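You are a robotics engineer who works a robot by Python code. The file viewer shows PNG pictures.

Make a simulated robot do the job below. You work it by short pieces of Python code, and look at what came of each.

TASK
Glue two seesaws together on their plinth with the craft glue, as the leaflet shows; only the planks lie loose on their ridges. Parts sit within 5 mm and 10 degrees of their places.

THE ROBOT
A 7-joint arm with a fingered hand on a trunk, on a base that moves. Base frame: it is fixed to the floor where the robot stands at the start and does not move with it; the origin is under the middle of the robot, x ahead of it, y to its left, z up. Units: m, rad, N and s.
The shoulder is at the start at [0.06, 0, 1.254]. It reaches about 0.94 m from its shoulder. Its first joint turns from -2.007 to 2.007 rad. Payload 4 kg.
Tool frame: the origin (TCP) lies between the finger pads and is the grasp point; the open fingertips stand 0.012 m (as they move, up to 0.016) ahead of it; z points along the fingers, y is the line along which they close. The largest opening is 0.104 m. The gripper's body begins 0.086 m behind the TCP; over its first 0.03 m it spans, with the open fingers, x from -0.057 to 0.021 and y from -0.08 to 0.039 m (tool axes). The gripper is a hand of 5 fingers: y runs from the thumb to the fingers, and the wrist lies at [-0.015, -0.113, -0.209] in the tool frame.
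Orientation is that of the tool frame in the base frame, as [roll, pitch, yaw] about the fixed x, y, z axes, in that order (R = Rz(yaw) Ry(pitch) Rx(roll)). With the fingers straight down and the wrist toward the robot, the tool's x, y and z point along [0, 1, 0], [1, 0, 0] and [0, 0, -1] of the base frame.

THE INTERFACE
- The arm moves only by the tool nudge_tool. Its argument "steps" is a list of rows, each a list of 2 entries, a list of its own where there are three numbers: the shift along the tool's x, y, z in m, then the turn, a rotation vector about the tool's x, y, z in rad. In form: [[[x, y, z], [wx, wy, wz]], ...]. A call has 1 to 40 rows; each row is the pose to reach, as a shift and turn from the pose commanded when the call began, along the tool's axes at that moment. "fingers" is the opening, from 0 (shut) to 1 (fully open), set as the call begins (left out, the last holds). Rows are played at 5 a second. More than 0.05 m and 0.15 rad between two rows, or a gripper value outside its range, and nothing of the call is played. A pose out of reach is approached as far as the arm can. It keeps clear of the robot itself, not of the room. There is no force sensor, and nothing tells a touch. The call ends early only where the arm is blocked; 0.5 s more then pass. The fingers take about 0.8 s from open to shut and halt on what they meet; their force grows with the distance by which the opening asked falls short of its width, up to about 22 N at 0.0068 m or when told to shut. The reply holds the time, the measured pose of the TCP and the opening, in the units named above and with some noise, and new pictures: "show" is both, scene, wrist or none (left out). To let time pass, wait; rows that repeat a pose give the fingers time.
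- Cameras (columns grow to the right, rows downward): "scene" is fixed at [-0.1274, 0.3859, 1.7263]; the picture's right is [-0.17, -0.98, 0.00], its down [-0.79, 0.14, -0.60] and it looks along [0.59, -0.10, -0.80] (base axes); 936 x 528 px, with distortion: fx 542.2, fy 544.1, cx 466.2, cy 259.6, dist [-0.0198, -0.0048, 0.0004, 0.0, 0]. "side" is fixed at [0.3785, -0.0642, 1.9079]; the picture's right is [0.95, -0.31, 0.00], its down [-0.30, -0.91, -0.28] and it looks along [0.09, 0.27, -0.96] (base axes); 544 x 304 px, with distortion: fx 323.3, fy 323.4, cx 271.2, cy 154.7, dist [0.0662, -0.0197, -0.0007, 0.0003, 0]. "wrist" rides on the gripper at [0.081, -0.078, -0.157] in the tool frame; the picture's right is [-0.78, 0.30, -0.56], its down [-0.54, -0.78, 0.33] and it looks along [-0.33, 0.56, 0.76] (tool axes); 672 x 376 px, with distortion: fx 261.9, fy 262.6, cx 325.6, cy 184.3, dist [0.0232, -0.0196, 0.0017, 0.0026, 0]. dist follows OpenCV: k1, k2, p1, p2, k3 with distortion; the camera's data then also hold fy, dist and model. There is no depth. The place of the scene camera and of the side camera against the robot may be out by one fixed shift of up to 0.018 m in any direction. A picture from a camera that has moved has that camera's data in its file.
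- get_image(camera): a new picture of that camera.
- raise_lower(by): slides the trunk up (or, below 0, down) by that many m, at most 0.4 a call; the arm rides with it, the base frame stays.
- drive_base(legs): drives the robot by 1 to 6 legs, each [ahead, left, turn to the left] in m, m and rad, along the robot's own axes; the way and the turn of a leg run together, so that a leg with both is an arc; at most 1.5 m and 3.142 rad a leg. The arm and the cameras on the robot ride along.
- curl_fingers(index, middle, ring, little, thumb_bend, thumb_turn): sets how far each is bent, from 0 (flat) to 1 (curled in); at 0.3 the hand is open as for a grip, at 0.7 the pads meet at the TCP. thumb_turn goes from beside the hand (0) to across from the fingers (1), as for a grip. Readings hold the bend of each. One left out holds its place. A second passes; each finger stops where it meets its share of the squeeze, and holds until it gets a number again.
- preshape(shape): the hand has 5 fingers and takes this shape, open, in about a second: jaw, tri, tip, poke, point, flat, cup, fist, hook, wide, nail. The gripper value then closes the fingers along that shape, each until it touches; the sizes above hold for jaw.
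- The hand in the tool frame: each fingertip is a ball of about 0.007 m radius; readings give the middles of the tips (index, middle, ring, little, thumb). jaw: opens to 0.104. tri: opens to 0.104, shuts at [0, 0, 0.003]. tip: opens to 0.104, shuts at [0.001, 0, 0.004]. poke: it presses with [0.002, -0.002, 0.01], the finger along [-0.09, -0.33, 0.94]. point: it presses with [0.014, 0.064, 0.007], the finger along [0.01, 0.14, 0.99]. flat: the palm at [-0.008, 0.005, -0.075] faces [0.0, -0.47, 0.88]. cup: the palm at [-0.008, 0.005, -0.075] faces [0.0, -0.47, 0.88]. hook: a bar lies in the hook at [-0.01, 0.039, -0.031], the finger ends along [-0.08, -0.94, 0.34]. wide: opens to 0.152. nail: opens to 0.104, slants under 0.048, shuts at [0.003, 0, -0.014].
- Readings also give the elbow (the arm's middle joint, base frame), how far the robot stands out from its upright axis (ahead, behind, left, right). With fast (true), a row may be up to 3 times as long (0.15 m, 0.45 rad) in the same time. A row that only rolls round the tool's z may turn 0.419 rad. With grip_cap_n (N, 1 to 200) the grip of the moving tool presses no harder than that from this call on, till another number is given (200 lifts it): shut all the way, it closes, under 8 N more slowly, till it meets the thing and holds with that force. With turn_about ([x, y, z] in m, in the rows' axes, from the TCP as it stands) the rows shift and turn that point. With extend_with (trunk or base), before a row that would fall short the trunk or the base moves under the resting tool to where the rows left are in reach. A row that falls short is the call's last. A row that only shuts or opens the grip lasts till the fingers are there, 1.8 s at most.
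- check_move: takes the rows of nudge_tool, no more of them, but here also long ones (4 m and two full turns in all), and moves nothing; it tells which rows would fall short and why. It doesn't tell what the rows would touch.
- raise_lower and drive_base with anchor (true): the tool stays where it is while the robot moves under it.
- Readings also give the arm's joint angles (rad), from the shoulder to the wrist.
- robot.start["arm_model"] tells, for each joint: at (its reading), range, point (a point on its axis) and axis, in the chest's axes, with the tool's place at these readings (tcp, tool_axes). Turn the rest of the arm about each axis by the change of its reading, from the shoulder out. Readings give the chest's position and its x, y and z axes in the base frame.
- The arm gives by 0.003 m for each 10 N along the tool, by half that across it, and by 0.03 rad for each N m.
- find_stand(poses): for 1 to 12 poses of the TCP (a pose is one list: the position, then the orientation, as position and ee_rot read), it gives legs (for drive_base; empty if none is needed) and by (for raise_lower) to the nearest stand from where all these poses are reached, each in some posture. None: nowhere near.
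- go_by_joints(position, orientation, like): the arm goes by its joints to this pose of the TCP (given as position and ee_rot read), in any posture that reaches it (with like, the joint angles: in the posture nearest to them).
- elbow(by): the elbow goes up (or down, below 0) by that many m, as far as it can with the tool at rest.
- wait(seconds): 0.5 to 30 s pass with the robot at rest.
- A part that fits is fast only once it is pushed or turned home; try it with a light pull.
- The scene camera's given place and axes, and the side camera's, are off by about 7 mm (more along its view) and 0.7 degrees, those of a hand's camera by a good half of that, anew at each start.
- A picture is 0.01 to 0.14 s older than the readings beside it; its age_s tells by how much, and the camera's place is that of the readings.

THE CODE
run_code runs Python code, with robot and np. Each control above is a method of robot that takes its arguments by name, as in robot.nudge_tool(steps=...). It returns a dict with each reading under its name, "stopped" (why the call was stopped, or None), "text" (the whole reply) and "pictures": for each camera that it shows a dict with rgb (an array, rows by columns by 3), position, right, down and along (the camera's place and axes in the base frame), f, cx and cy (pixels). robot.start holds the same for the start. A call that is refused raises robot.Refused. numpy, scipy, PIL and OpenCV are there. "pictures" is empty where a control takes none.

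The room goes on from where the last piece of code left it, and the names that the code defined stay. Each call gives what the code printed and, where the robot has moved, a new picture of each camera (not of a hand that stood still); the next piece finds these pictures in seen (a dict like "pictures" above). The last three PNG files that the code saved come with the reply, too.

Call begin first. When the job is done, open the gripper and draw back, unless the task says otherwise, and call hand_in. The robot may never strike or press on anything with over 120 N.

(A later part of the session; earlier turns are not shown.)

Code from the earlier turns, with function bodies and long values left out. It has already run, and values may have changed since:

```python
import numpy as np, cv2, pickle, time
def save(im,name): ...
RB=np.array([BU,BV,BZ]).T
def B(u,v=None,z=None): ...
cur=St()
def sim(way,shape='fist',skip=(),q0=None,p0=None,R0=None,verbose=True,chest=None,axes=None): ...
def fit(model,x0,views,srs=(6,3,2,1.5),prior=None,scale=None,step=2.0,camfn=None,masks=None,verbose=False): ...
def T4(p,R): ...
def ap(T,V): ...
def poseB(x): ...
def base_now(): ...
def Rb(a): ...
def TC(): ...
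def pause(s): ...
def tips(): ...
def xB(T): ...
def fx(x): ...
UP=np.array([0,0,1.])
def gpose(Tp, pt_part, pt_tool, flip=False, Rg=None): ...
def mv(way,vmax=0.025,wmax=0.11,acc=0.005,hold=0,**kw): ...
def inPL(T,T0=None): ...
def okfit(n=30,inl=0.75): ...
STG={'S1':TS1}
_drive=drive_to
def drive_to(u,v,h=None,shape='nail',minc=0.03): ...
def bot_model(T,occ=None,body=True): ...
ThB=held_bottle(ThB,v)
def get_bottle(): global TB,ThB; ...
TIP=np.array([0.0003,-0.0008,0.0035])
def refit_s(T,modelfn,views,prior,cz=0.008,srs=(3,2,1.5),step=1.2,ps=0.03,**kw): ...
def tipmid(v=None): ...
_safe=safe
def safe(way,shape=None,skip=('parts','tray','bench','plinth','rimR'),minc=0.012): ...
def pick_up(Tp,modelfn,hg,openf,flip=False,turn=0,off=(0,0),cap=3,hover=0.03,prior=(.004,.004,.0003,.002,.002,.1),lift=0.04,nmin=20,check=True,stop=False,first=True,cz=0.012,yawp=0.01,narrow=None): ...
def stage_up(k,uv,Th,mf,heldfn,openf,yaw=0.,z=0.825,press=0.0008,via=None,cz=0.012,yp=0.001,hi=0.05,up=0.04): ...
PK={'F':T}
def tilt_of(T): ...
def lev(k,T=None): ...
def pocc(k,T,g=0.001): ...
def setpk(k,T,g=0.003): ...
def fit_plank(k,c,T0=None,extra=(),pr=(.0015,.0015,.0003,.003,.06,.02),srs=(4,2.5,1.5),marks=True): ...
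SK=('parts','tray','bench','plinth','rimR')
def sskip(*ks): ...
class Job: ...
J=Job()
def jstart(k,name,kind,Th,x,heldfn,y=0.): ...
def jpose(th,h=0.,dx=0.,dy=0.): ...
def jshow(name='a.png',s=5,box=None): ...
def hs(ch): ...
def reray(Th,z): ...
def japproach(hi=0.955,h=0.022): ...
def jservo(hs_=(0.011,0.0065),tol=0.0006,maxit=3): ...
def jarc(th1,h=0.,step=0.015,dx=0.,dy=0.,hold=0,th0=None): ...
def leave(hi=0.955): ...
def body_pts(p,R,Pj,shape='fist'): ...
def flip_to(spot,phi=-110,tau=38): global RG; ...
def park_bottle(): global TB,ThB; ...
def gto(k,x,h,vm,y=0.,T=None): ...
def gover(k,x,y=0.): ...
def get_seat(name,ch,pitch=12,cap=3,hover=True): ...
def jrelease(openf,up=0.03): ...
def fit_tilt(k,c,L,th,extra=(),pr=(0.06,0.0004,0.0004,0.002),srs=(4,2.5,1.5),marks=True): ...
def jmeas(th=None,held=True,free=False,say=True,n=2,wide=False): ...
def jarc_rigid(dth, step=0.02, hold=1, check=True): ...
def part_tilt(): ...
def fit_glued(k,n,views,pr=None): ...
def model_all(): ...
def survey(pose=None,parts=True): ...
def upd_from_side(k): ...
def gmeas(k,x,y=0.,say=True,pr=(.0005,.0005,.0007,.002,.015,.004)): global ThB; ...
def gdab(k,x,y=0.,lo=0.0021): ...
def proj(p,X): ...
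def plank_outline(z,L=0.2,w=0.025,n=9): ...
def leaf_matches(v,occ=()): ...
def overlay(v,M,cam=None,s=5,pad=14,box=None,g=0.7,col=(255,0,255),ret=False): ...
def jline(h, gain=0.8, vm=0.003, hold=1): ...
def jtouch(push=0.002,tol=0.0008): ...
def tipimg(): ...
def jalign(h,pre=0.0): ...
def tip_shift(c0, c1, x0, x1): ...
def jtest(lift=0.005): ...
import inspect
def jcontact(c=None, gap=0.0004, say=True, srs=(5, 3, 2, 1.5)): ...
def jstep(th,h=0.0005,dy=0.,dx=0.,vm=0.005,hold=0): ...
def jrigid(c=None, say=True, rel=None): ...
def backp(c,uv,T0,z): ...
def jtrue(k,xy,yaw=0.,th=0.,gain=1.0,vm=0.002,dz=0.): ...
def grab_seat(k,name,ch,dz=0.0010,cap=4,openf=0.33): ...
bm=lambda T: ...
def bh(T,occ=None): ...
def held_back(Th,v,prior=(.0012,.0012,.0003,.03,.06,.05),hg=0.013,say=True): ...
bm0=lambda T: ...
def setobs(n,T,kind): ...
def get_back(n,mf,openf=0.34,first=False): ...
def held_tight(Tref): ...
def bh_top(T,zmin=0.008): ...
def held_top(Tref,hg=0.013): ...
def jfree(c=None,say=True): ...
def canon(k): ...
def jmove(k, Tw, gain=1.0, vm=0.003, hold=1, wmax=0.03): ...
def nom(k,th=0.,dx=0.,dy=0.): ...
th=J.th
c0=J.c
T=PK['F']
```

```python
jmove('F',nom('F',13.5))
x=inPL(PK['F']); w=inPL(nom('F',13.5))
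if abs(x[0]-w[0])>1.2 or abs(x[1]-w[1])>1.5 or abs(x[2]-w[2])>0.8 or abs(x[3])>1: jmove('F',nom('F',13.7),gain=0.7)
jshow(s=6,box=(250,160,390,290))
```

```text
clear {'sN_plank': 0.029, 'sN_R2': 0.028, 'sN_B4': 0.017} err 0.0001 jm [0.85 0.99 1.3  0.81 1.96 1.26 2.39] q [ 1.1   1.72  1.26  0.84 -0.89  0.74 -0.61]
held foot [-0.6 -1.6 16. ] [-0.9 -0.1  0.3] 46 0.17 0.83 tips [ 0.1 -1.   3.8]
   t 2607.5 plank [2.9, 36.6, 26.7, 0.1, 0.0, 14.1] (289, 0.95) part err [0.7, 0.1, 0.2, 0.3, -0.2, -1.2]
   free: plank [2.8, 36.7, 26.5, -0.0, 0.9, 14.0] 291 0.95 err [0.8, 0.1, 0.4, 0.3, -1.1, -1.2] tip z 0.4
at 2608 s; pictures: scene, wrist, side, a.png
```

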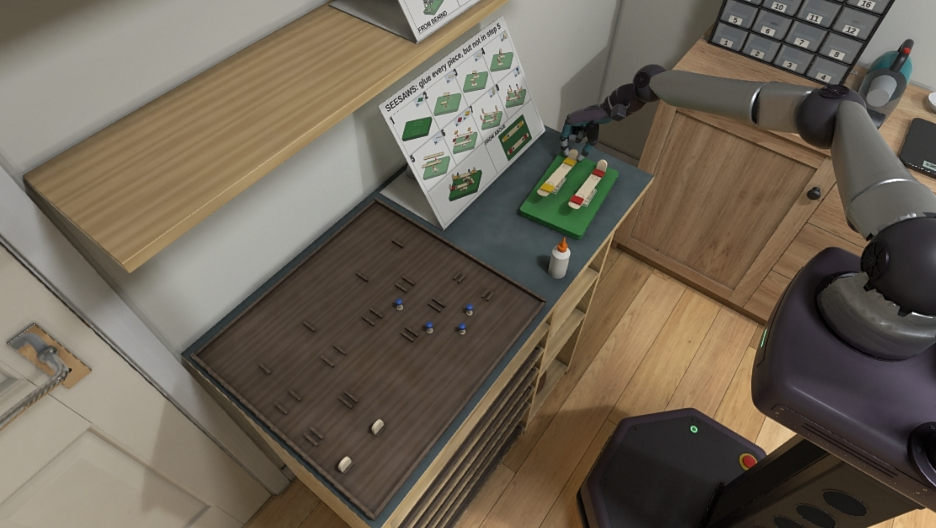

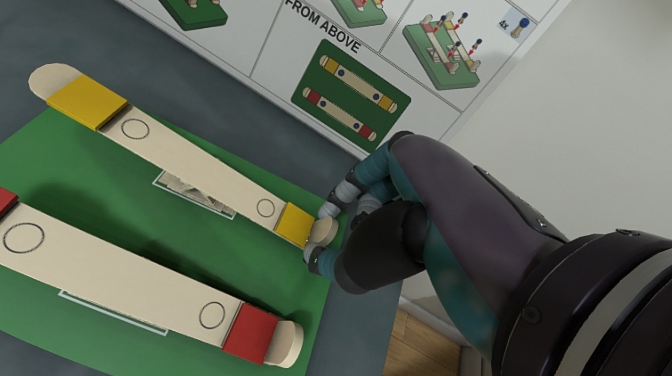

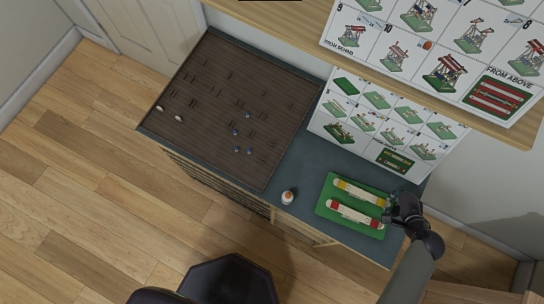

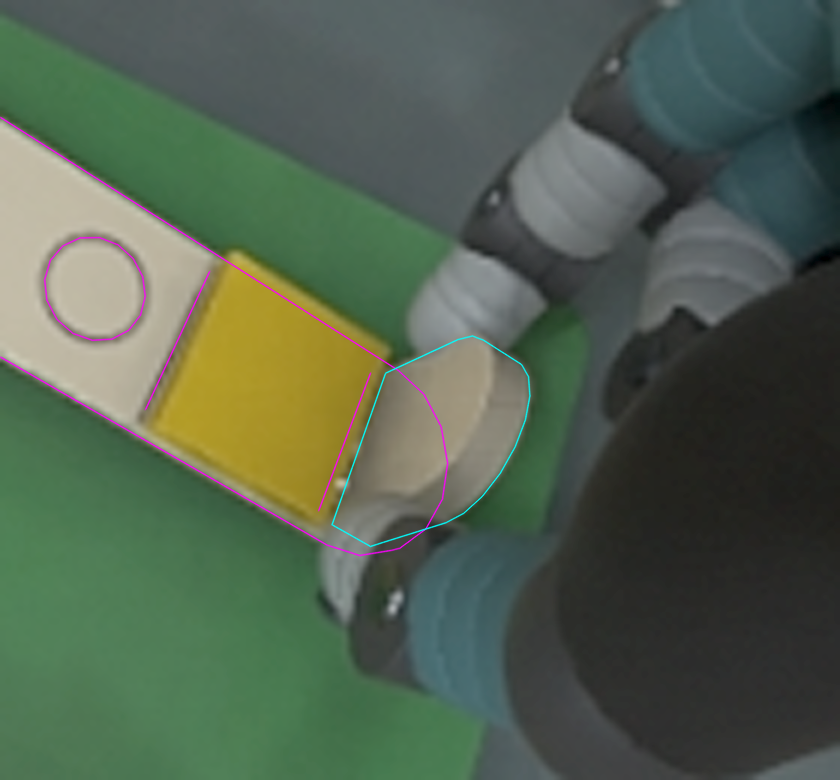

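```python
v=jrelease(0.36); canon('F'); c=survey(); canon('N'); canon('F')
save(overlay(c,model_all(),s=4),'a.png')
print(base_now()); 
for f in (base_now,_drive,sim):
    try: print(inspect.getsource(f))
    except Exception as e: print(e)
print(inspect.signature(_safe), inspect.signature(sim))
```

```text
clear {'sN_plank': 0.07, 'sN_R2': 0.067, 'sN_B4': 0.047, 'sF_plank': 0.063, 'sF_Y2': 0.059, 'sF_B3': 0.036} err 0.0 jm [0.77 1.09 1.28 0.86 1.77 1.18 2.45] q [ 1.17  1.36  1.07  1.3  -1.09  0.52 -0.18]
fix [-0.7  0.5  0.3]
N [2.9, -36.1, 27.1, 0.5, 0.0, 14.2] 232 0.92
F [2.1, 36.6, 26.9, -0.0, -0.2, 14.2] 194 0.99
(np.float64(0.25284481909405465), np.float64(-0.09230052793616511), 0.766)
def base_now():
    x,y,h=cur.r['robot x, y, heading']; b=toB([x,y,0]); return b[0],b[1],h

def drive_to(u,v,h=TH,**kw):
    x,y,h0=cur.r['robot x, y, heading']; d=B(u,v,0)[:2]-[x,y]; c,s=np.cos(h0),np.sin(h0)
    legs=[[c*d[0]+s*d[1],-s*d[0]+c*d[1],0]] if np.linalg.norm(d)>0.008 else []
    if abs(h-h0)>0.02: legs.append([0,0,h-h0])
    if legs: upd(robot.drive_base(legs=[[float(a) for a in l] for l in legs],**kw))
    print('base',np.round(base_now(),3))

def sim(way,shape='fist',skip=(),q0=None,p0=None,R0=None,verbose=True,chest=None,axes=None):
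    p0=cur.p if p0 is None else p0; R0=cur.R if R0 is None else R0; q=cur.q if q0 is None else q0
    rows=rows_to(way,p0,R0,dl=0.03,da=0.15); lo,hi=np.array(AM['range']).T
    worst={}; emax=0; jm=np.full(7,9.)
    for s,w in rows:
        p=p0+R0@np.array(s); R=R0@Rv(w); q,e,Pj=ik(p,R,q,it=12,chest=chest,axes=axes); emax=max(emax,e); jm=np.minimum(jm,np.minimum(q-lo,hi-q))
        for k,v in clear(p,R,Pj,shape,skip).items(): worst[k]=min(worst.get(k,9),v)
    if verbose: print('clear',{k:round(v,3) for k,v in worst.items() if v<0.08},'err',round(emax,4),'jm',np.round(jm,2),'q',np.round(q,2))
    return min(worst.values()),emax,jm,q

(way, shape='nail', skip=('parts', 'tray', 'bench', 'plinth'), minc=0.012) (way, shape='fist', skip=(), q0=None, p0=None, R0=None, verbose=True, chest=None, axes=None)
at 2613 s; pictures: scene, wrist, side, a.png
```

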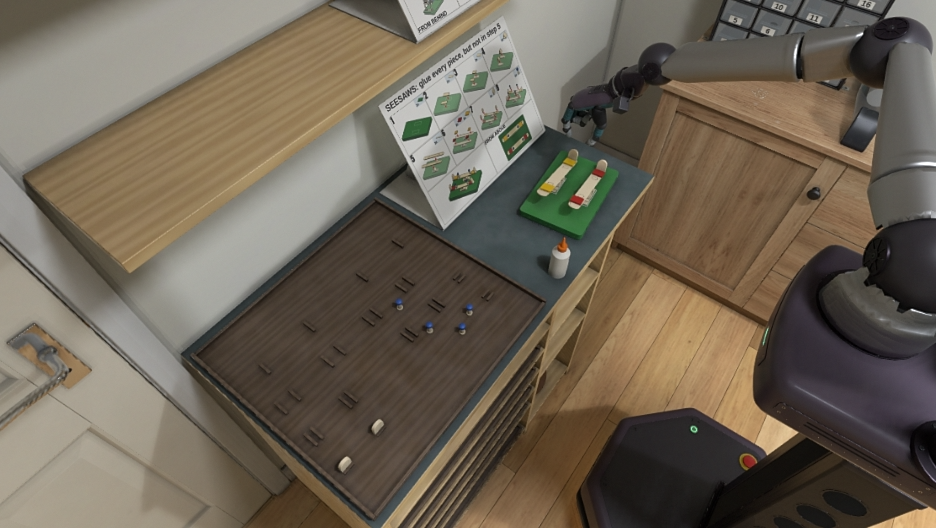

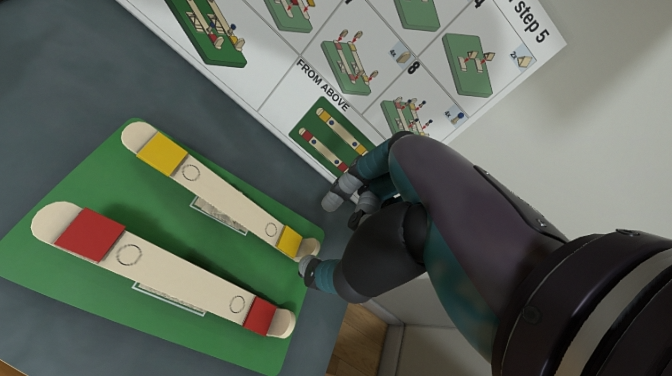

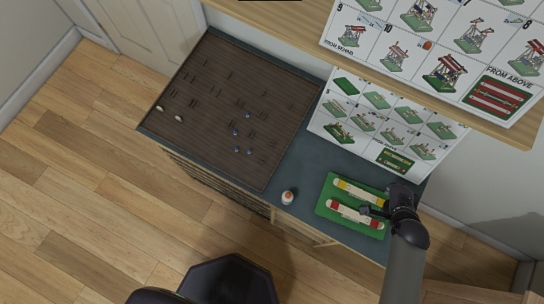

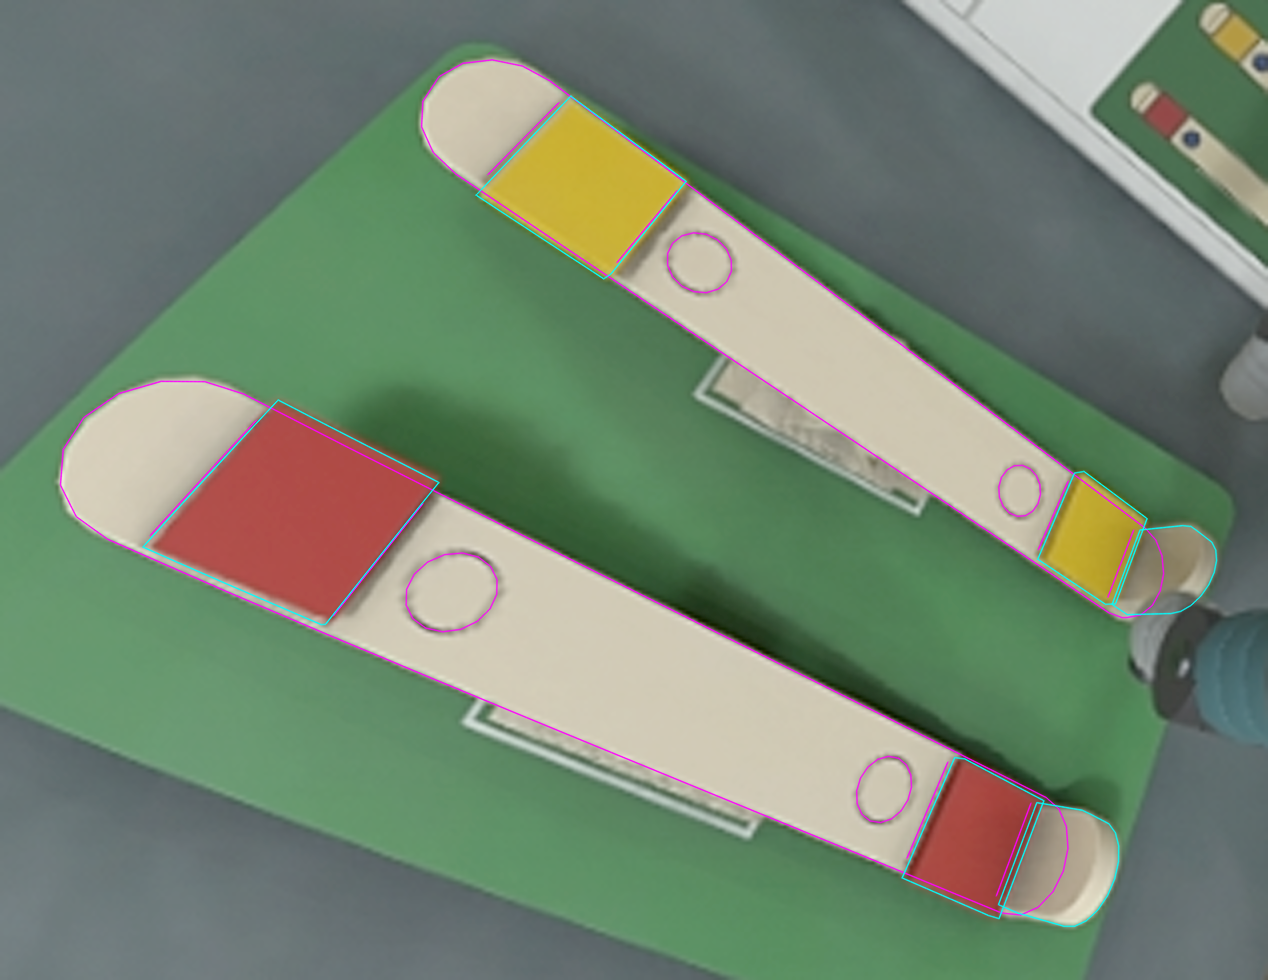

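```python
u0,v0,h0=base_now(); ch0=np.array(cur.r['chest position']); ax=cur.r['chest axes']
way=[(np.r_[cur.p[:2],0.98],None),(B(0.30,0.54,0.98),Rb(96))]; safe(way,minc=0.01); mv(way,vmax=0.04,wmax=0.14)
for bu,bv in [(0.05,-0.08),(0.0,-0.08),(-0.05,-0.08),(0.0,-0.02),(-0.05,0.0)]:
    d=B(bu-u0,bv-v0,0); print('stand',bu,bv)
    for n in('B1','B2'):
        p,R=gpose(STG[n],[0,0,0.013],TIP); ps,Rs=gpose(poseB([0.25,0.575,0.8195,np.radians(6.4)]),[0,0,0.013],TIP)
        sim([(p+UP*0.1,R),(p,R),(p+UP*0.1,R),(ps+UP*0.1,Rs),(ps,Rs)],'pt',skip=SK,p0=cur.p+d,R0=cur.R,chest=ch0+d,axes=ax)
```

```text
clear {'bottle': 0.078, 'sF_plank': 0.077, 'sF_Y1': 0.077} err 0.0001 jm [0.77 1.24 1.46 0.98 1.32 1.45 1.97] q [ 0.59  0.92  0.57  1.68 -1.54  0.19  1.04]
stand 0.05 -0.08
clear {'leaflet': 0.065, 'bottle': 0.042, 'xH1': 0.077, 'xH3': 0.077, 'xH4': 0.079, 'sF_plank': 0.078} err 0.0001 jm [0.97 0.95 1.22 0.97 1.4  1.14 2.02] q [ 0.9   1.46  0.78  1.26 -1.29  0.23  0.18]
clear {'leaflet': 0.065, 'bottle': 0.042, 'xH1': 0.077, 'xH3': 0.077, 'xH4': 0.079, 'sF_plank': 0.078} err 0.0002 jm [0.98 0.94 1.22 0.96 1.36 1.17 2.09] q [ 0.9   1.46  0.77  1.26 -1.28  0.23  0.18]
stand 0.0 -0.08
clear {'leaflet': 0.065, 'bottle': 0.042, 'xH1': 0.077, 'xH3': 0.077, 'xH4': 0.079, 'sF_plank': 0.078} err 0.0001 jm [0.89 0.94 1.21 0.97 1.43 1.1  1.95] q [ 1.01  1.57  0.94  1.15 -1.19  0.36 -0.12]
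clear {'leaflet': 0.065, 'bottle': 0.042, 'xH1': 0.077, 'xH3': 0.077, 'xH4': 0.079, 'sF_plank': 0.078} err 0.0001 jm [0.89 0.95 1.22 0.96 1.39 1.15 2.05] q [ 1.01  1.57  0.93  1.15 -1.19  0.36 -0.12]
stand -0.05 -0.08
clear {'leaflet': 0.065, 'bottle': 0.042, 'xH1': 0.077, 'xH3': 0.077, 'xH4': 0.079, 'sF_plank': 0.078} err 0.0001 jm [0.83 0.94 1.2  0.97 1.45 1.06 1.87] q [ 1.06  1.65  1.06  1.01 -1.11  0.47 -0.37]
clear {'leaflet': 0.065, 'bottle': 0.042, 'xH1': 0.077, 'xH3': 0.077, 'xH4': 0.079, 'sF_plank': 0.078} err 0.0002 jm [0.84 0.95 1.22 0.97 1.42 1.12 1.99] q [ 1.06  1.65  1.06  1.01 -1.11  0.47 -0.37]
stand 0.0 -0.02
clear {'leaflet': 0.065, 'bottle': 0.042, 'xH1': 0.077, 'xH3': 0.077, 'xH4': 0.079, 'sF_plank': 0.078} err 0.0001 jm [0.77 1.   1.27 0.91 1.39 1.22 2.1 ] q [ 1.1   1.45  0.8   1.38 -1.26  0.21  0.03]
clear {'leaflet': 0.065, 'bottle': 0.042, 'xH1': 0.077, 'xH3': 0.077, 'xH4': 0.079, 'sF_plank': 0.078} err 0.0002 jm [0.77 1.01 1.28 0.88 1.34 1.28 2.08] q [ 1.1   1.45  0.8   1.38 -1.26  0.21  0.03]
stand -0.05 0.0
clear {'leaflet': 0.065, 'bottle': 0.042, 'xH1': 0.077, 'xH3': 0.077, 'xH4': 0.079, 'sF_plank': 0.078} err 0.0001 jm [0.64 1.   1.27 0.87 1.4  1.2  2.04] q [ 1.25  1.54  0.94  1.33 -1.18  0.33 -0.25]
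clear {'leaflet': 0.065, 'bottle': 0.042, 'xH1': 0.077, 'xH3': 0.077, 'xH4': 0.079, 'sF_plank': 0.078} err 0.0001 jm [0.65 1.02 1.29 0.84 1.36 1.29 2.12] q [ 1.24  1.54  0.93  1.33 -1.17  0.33 -0.25]
at 2617 s; pictures: scene, wrist, side
```

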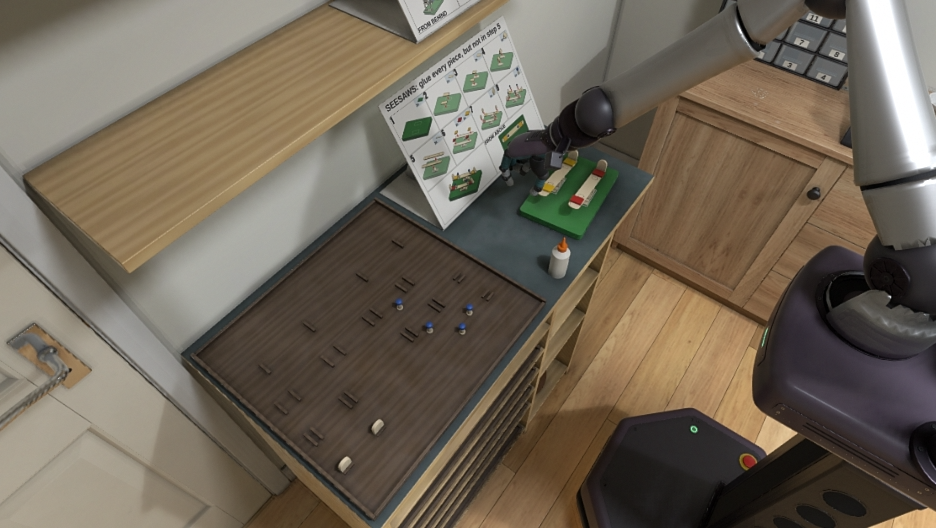

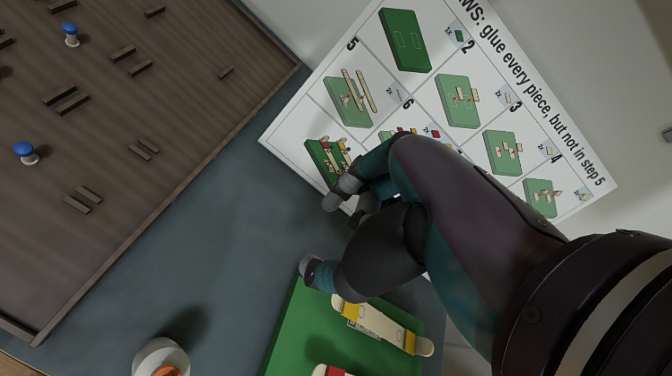

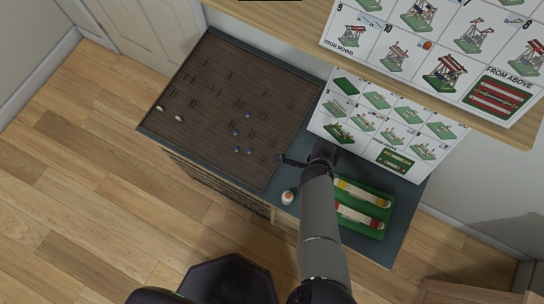

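```python
for bu,bv in [(u0,v0),(0.15,-0.09)]:
    d=B(bu-u0,bv-v0,0); print('stand',bu,bv)
    for n in('B1','B2'):
        p,R=gpose(STG[n],[0,0,0.013],TIP)
        sim([(p+UP*0.12,R),(p,R)],'pt',skip=SK,p0=cur.p+d,R0=cur.R,chest=ch0+d,axes=ax); print('  shoulder dist',np.linalg.norm(p-(ch0+d)))
```

```text
stand 0.25284481909405465 -0.09230052793616511
clear {'bottle': 0.073} err 0.0001 jm [1.39 0.91 1.18 0.65 1.33 1.11 2.03] q [-0.2   1.8   1.38  0.68 -1.04  0.81 -0.93]
  shoulder dist 0.8329119521895698
clear {'bottle': 0.073} err 0.0405 jm [1.29 0.87 1.04 0.   1.31 1.03 1.81] q [-0.66  1.83  1.53  0.03 -0.9   0.98 -1.2 ]
  shoulder dist 0.8777383990997952
stand 0.15 -0.09
clear {} err 0.0001 jm [1.34 0.93 1.2  0.96 1.36 1.13 2.08] q [ 0.12  1.77  1.31  1.02 -1.08  0.77 -0.92]
  shoulder dist 0.7805467165190134
clear {} err 0.0001 jm [1.39 0.92 1.19 0.76 1.34 1.12 2.04] q [-0.11  1.79  1.35  0.79 -1.06  0.79 -0.91]
  shoulder dist 0.8184534905033876
at 2617 s; pictures: none, as the robot has not moved
```

```python
mv([(cur.p+UP*0.02,None)]); drive_to(0.10,-0.09,shape='pt')
p,R=gpose(STG['B1'],[0,0,0.013],TIP); way=[(p+UP*0.10,R)]; safe(way+[(p,R)],'pt',minc=0.005); mv(way,vmax=0.035,wmax=0.14)
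Tp,v=pick_up(STG['B1'],bm,0.013,0.34,stop=True,first=False,nmin=12,prior=(.006,.006,.0003,.002,.002,.04),cz=0.016); STG['B1']=Tp
T2=refit_s(STG['B2'],bm,[v],[.006,.006,.0003,.002,.002,.04],srs=(4,3,2,1.5),cz=0.016); print(fx(xB(T2)),fit.n,fit.inl)
save(overlay(v,bm(Tp)+bm(T2),s=5,box=(240,110,400,290)),'a.png')
```

```text
base [ 0.101 -0.088  0.766]
clear {} err 0.0001 jm [1.28 0.94 1.21 0.96 1.46 1.14 2.05] q [ 0.25  1.77  1.3   1.12 -1.09  0.78 -0.96]
clear {} err 0.0002 jm [1.66 1.   1.23 1.13 1.79 1.16 2.09] q [ 0.27  1.71  1.3   1.17 -1.07  0.79 -0.92]
hover [-0.1931, 0.4911, 0.825, 90.1, 0.0, 0.0] 23 0.04 0.0352
[-0.2715, 0.4914, 0.825, 90.0, 0.0, -0.0] 19 1.0
at 2627 s; pictures: scene, wrist, side, a.png
```

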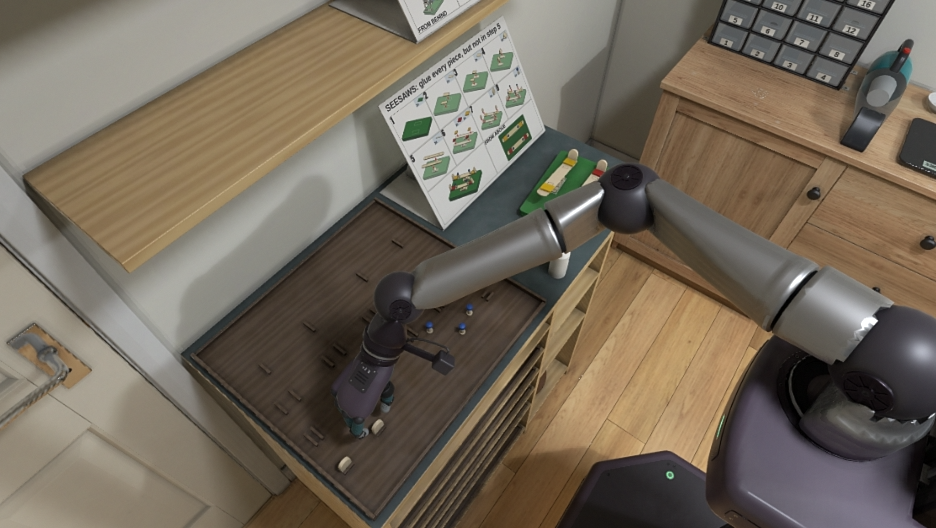

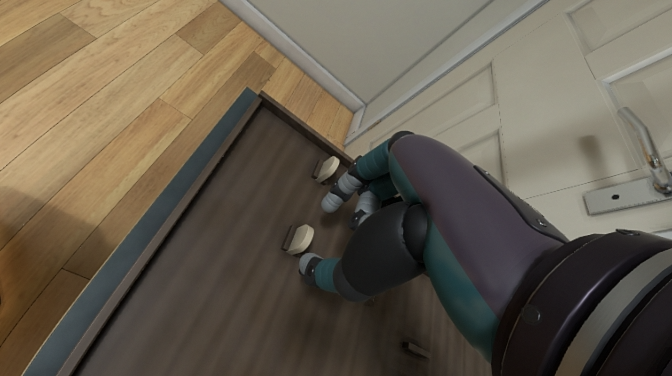

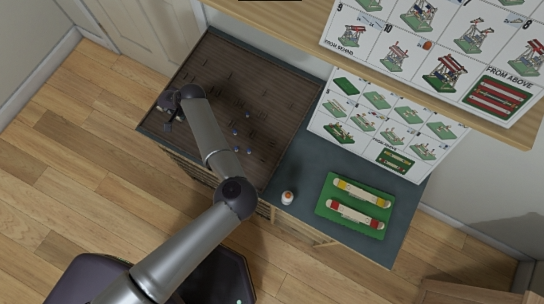

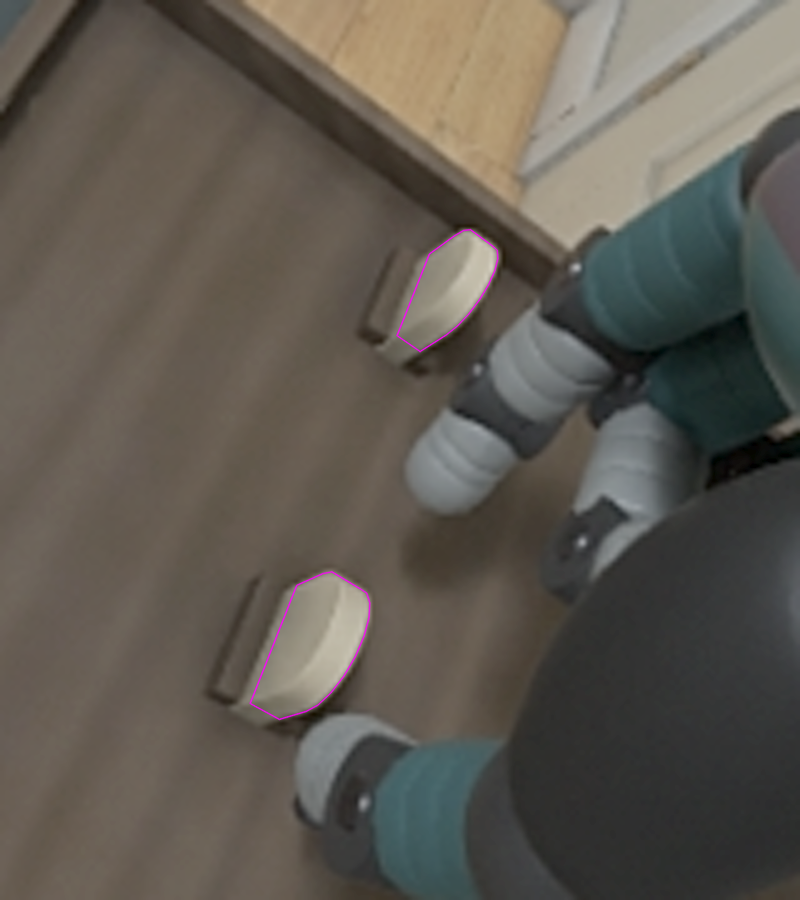

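```python
STG['B2']=T2; TBf=T4([0,0,0],RB)
px=lambda P:np.array(P)/5+[240,110]-0.4
print('rim foot',np.round(backp(v,px([[300,115],[420,200]]),TBf,0.825),4))
for z in (0.835,0.837): print('rim top',z,np.round(backp(v,px([[300,78],[420,162]]),TBf,z),4), 'outer',np.round(backp(v,px([[330,60],[450,145]]),TBf,z),4))
Th,v=pick_up(STG['B1'],bm,0.013,None,first=False,nmin=12,cap=3,prior=(.002,.002,.0003,.002,.002,.03),cz=0.016,lift=0.045)
Th[1,3]=tipmid(v)[1]; Th=held_back(Th,v); okfit(30,0.7)
v=stage_up('B1',(0.285,0.575),Th,bm0,held_back,0.34,yaw=6.4,z=0.8195,via=[(np.r_[cur.p[:2],0.95],None),(B(0.16,0.56,0.95),Rb(110))],cz=0.014,yp=0.08,hi=0.08); setobs('B1',STG['B1'],'back')
```

```text
rim foot [[-0.2995  0.4533  0.825 ]
 [-0.3004  0.4851  0.825 ]]
rim top 0.835 [[-0.2984  0.4478  0.835 ]
 [-0.2998  0.4782  0.835 ]] outer [[-0.3076  0.4515  0.835 ]
 [-0.3091  0.483   0.835 ]]
rim top 0.837 [[-0.2965  0.4474  0.837 ]
 [-0.2979  0.4775  0.837 ]] outer [[-0.3055  0.4511  0.837 ]
 [-0.3071  0.4822  0.837 ]]
clear {} err 0.0 jm [1.68 1.   1.26 1.13 1.79 1.21 2.08] q [ 0.27  1.71  1.3   1.17 -1.07  0.8  -0.92]
hover [-0.1938, 0.4911, 0.825, 90.1, 0.0, -0.0] 23 0.04 0.0352
low [  0.9  -0.1 -14.4]
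at [0.5 1.  1. ]
w 0.0162 0.0149 [[-0.2, 15.7, 3.8], [-0.5, -19.2, 3.3]]
held foot [-0.2 -1.7 15.5] mid [-0.2 -1.6  2.5] [-0.4  0.1  0.7] 80 0.08 1.0 s -0.001 tips [-0.4 -1.7  3.6]
clear {'leaflet': 0.069, 'bottle': 0.051, 'sN_plank': 0.073, 'sF_plank': 0.057, 'sF_Y1': 0.07} err 0.0001 jm [1.04 1.05 1.2  1.1  1.54 1.14 2.13] q [ 0.86  1.44  0.76  1.26 -1.32  0.23  0.28]
held foot [-0.3 -1.7 15.5] mid [-0.2 -1.6  2.5] [-0.4 -0.6  1.1] 64 0.06 0.97 s -0.001 tips [-0.2 -1.1  3.9]
down [0.3 0.5 0.9]
held foot [-0.2 -1.1 15.5] mid [-0.1 -0.9  2.5] [-0.6 -0.7  0.8] 65 0.2 0.94 s -0.004 tips [ 0.8 -1.2  3.4]
staged [0.2839, 0.5766, 0.8195, 5.8, -0.0, -0.1] 47 0.96 2647.4
at 2647 s; pictures: scene, wrist, side
```

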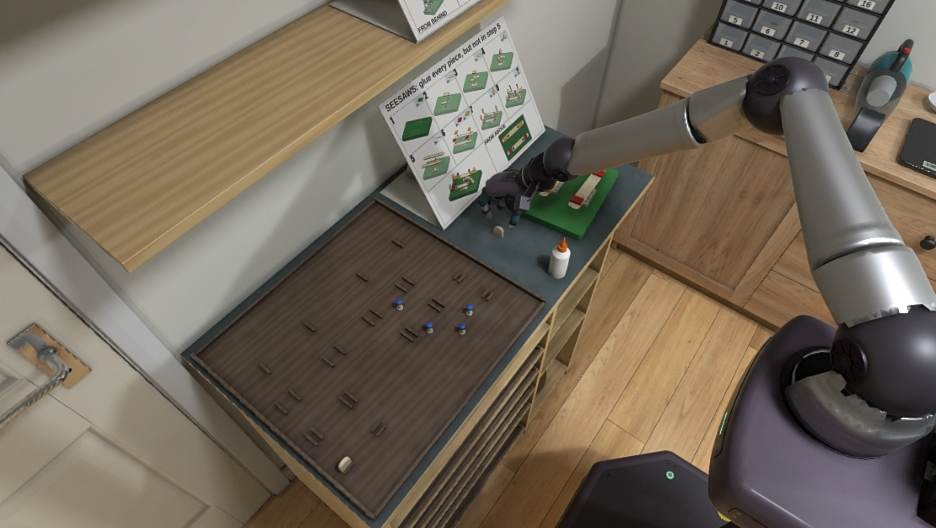

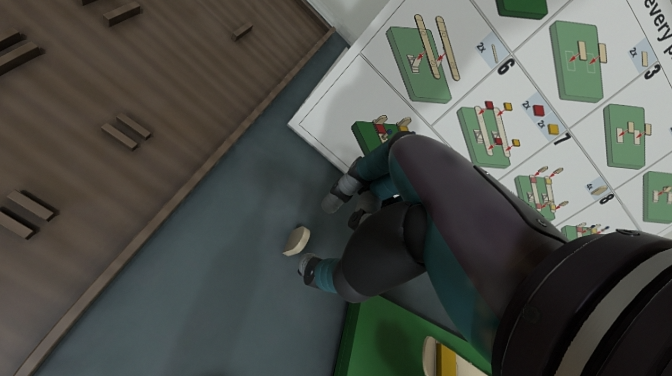

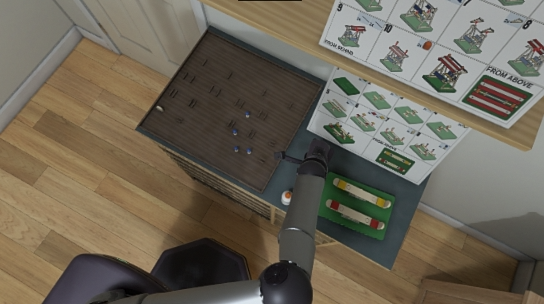

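```python
p,R=gpose(STG['B2'],[0,0,0.0165],TIP); way=[(np.r_[cur.p[:2],0.95],None),(B(0.16,0.56,0.95),Rb(110)),(p+UP*0.10,R)]; safe(way+[(p,R)],'pt',minc=0.005); mv(way,vmax=0.04,wmax=0.14,fingers=0.29)
Tp,v=pick_up(STG['B2'],bm,0.0165,None,stop=True,first=False,nmin=12,prior=(.004,.004,.0003,.002,.002,.04),cz=0.016); STG['B2']=Tp; print(tips())
save(overlay(v,bm(Tp),s=5,box=(240,150,400,290)),'a.png')
```

```text
clear {'sF_plank': 0.078, 'xB1': 0.042} err 0.0 jm [1.03 0.92 1.21 0.91 1.6  1.15 2.09] q [ 0.04  1.78  1.33  0.95 -1.08  0.77 -0.92]
clear {} err 0.0002 jm [1.86 0.98 1.22 0.97 1.79 1.17 2.13] q [ 0.07  1.73  1.33  1.   -1.08  0.79 -0.87]
hover [-0.2727, 0.492, 0.825, 90.1, 0.0, -0.0] 18 0.04 0.032
[[-0.1, 21.8, 4.8], [0.0, -22.6, 2.3]]
at 2656 s; pictures: scene, wrist, side, a.png
```

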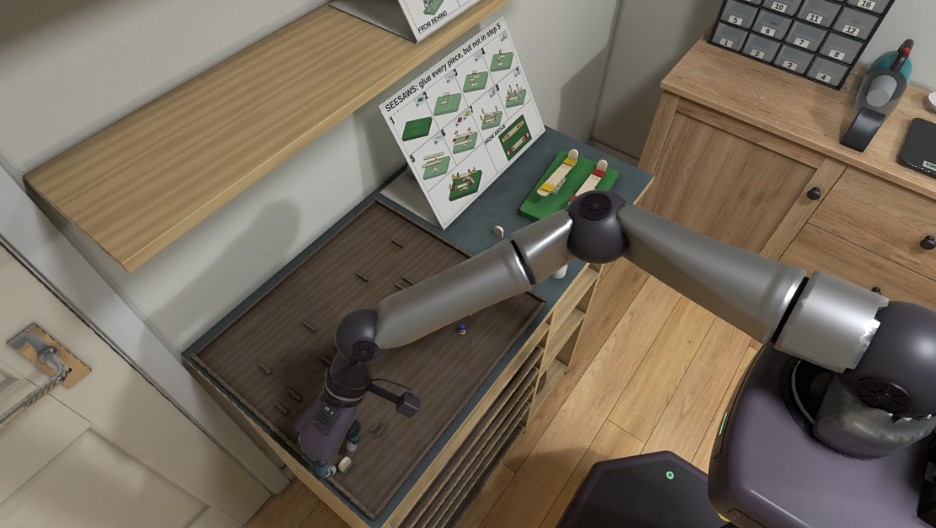

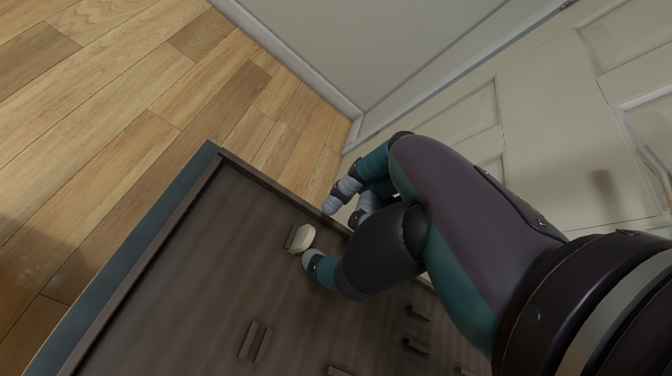

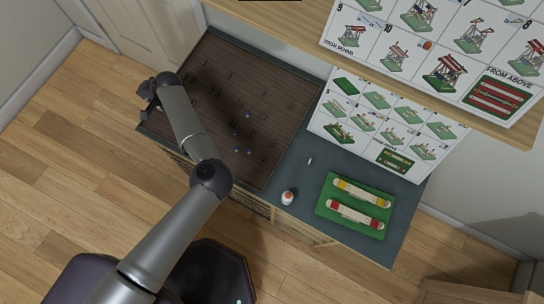

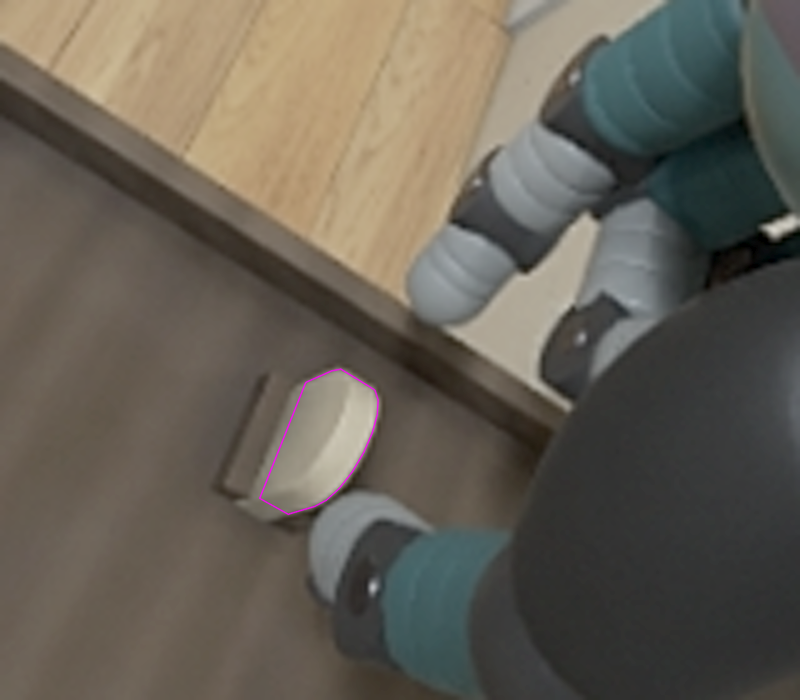

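```python
Th,v=pick_up(STG['B2'],bm,0.0165,None,first=False,nmin=12,cap=3,prior=(.002,.002,.0003,.002,.002,.03),cz=0.016,lift=0.045,off=(0,-0.001))
hb2=lambda Th,v:held_back(Th,v,hg=0.0165)
Th[1,3]=tipmid(v)[1]; Th=hb2(Th,v); okfit(30,0.7); save(overlay(v,bh(v['T']@Th),s=6,box=(270,170,390,290)),'a.png')
```

```text
clear {} err 0.0 jm [1.89 0.97 1.23 0.97 1.78 1.21 2.13] q [ 0.07  1.73  1.33  1.   -1.08  0.79 -0.87]
hover [-0.2722, 0.4921, 0.825, 90.3, 0.0, -0.0] 20 0.04 0.032
low [ -0.7  -0.2 -14.2]
at [-0.2  0.1 -0.3]
w 0.0174 0.0175 [[1.0, 17.0, 3.9], [0.3, -16.4, 2.6]]
held foot [ 0.6  0.6 20.3] mid [0.4 0.5 3.8] [0.4 0.6 0.7] 78 0.05 0.95 s -0.001 tips [0.6 0.3 3.2]
at 2663 s; pictures: scene, wrist, side, a.png
```

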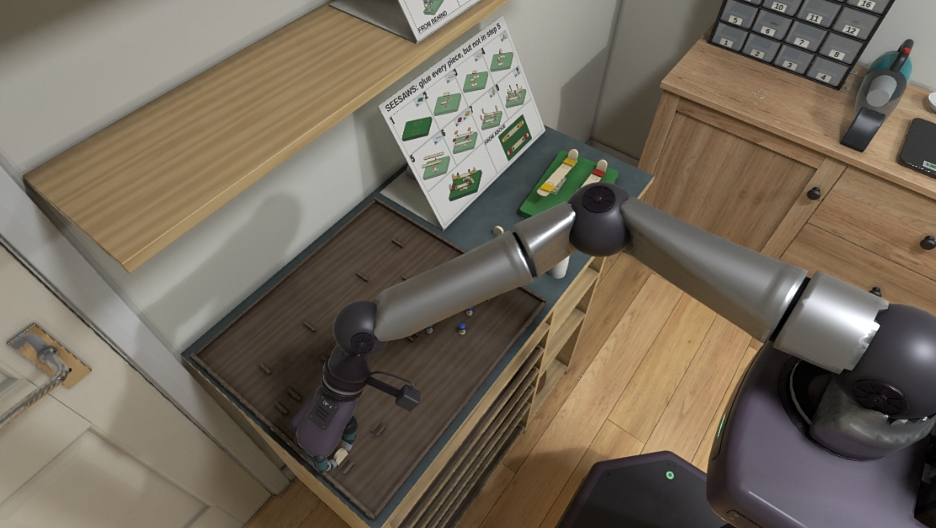

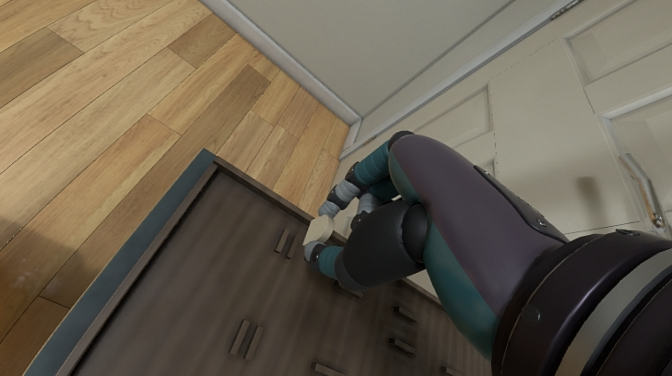

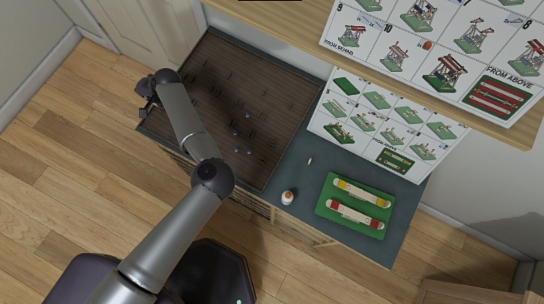

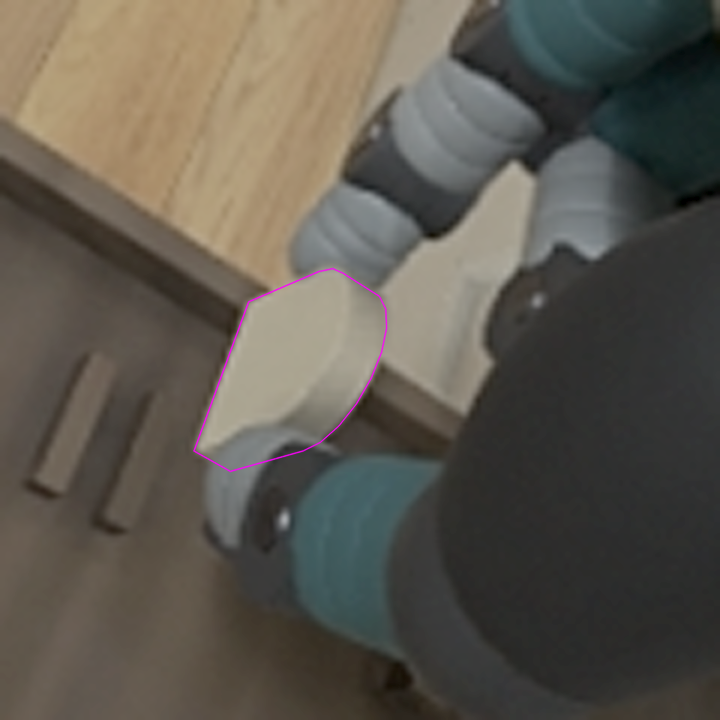

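```python
v=stage_up('B2',(0.232,0.575),Th,bm0,hb2,0.34,yaw=6.4,z=0.8195,via=[(np.r_[cur.p[:2],0.95],None),(B(0.14,0.56,0.95),Rb(110))],cz=0.014,yp=0.08,hi=0.08); setobs('B2',STG['B2'],'back')
way=[(np.r_[cur.p[:2],0.99],None),(B(0.17,0.54,1.0),Rb(96))]; safe(way,minc=0.01); mv(way,vmax=0.04)
drive_to(0.252,-0.09,shape='pt'); c=survey(); canon('N'); canon('F')
```

```text
clear {'leaflet': 0.073, 'bottle': 0.052, 'xB1': 0.04} err 0.0002 jm [1.19 1.07 1.21 1.04 1.46 1.15 2.18] q [ 0.6   1.27  0.42  1.36 -1.4   0.02  0.72]
held foot [ 0.3  0.4 20.3] mid [0.4 0.4 3.8] [ 0.1 -0.5 -0.2] 65 0.05 1.0 s -0.001 tips [-0.5  0.1  3.7]
down [-0.1 -0.5  1.3]
held foot [ 0.9 -0.1 20.3] mid [0.5 0.2 3.8] [-1.   1.5 -1.4] 58 0.12 0.86 s -0.001 tips [-0.2 -0.6  4.2]
staged [0.2311, 0.5736, 0.8195, 7.7, -0.0, -0.0] 31 0.94 2676.8
clear {'xB1': 0.066, 'xB2': 0.049} err 0.0001 jm [1.07 1.27 1.65 0.98 1.43 1.6  2.19] q [ 0.75  0.95  0.75  1.67 -1.44  0.28  0.81]
base [ 0.249 -0.091  0.769]
clear {'sN_R2': 0.08, 'sN_B4': 0.07, 'sF_plank': 0.079, 'sF_Y1': 0.076, 'sF_Y2': 0.078, 'sF_B3': 0.069} err 0.0001 jm [0.78 1.27 1.49 0.98 1.41 1.49 2.19] q [ 1.18  1.4   1.08  1.29 -1.13  0.52 -0.18]
fix [-0.7  0.3 -0.4]
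N [3.1, -36.1, 27.1, 0.7, 0.1, 14.5] 232 0.93
F [2.2, 36.6, 26.8, -0.1, -0.2, 14.1] 190 0.98
at 2685 s; pictures: scene, wrist, side
```

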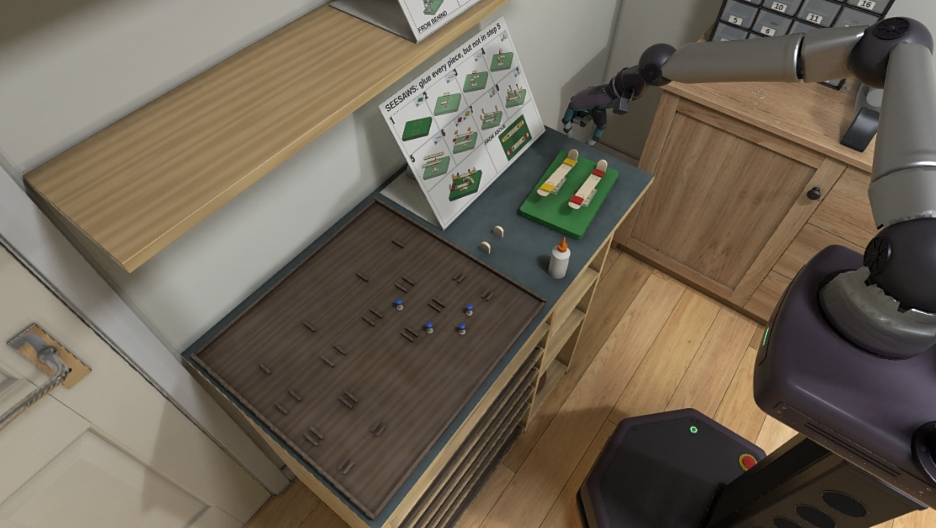

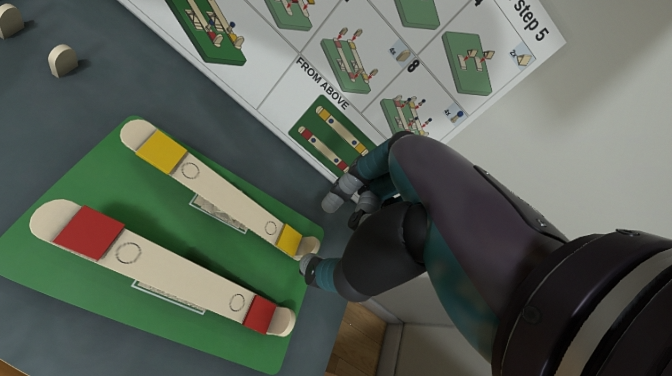

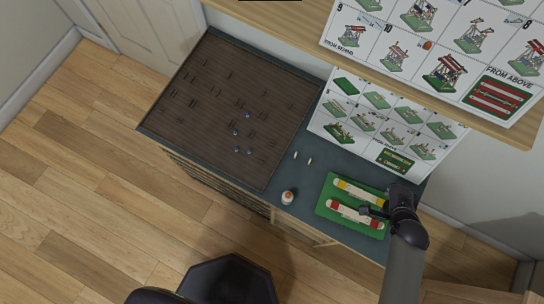

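```python
way=[(np.r_[cur.p[:2],0.99],None),(B(0.36,0.50,0.99),Rb(96))]; safe(way,minc=0.01); mv(way,vmax=0.04,wmax=0.14)
get_bottle(); ZSAFE=0.945
flip_to(ap(PK['N'],[[-0.089,0,0]])[0]); c=gover('N',-0.089)
save(overlay(c,model_all()+bot_model(c['T']@ThB),s=3,box=(120,40,420,300)),'a.png')
```

```text
clear {} err 0.0001 jm [0.76 1.21 1.45 0.88 1.38 1.44 2.17] q [ 0.82  0.9   0.66  1.77 -1.48  0.15  0.83]
clear {'bench': 0.044, 'plinth': 0.067, 'bottle': 0.042} err 0.0002 jm [0.57 0.84 1.46 0.31 1.3  0.33 2.12] q [ 1.07  1.87  0.49  2.08 -0.6  -1.66  0.49]
bottle at [0.2752, 0.424, 0.8194]
clear {'bench': 0.054, 'tray': 0.077, 'rimR': 0.076, 'sN_plank': 0.067, 'sN_R1': 0.07} err 0.0 jm [0.9  0.9  1.77 0.4  2.42 0.4  1.23] q [ 0.24  0.92  0.03  2.03  0.08 -0.99 -1.77]
clear {'plinth': 0.06, 'sN_plank': 0.013, 'sN_R1': 0.009, 'sF_plank': 0.033, 'sF_Y1': 0.03} err 0.0002 jm [1.69 1.23 2.53 0.62 2.78 0.92 1.23] q [ 0.25  1.11  0.04  1.94  0.06 -1.09 -1.77]
   t 2712.0 tip err [-2.2  0.  34.7] by plank [-1.8  0.1 35.3] (168, 1.0) (188, 39) plank [2.8, -36.2, 26.4, 0.7, 0.1, 14.1]
at 2712 s; pictures: scene, wrist, side, a.png
```

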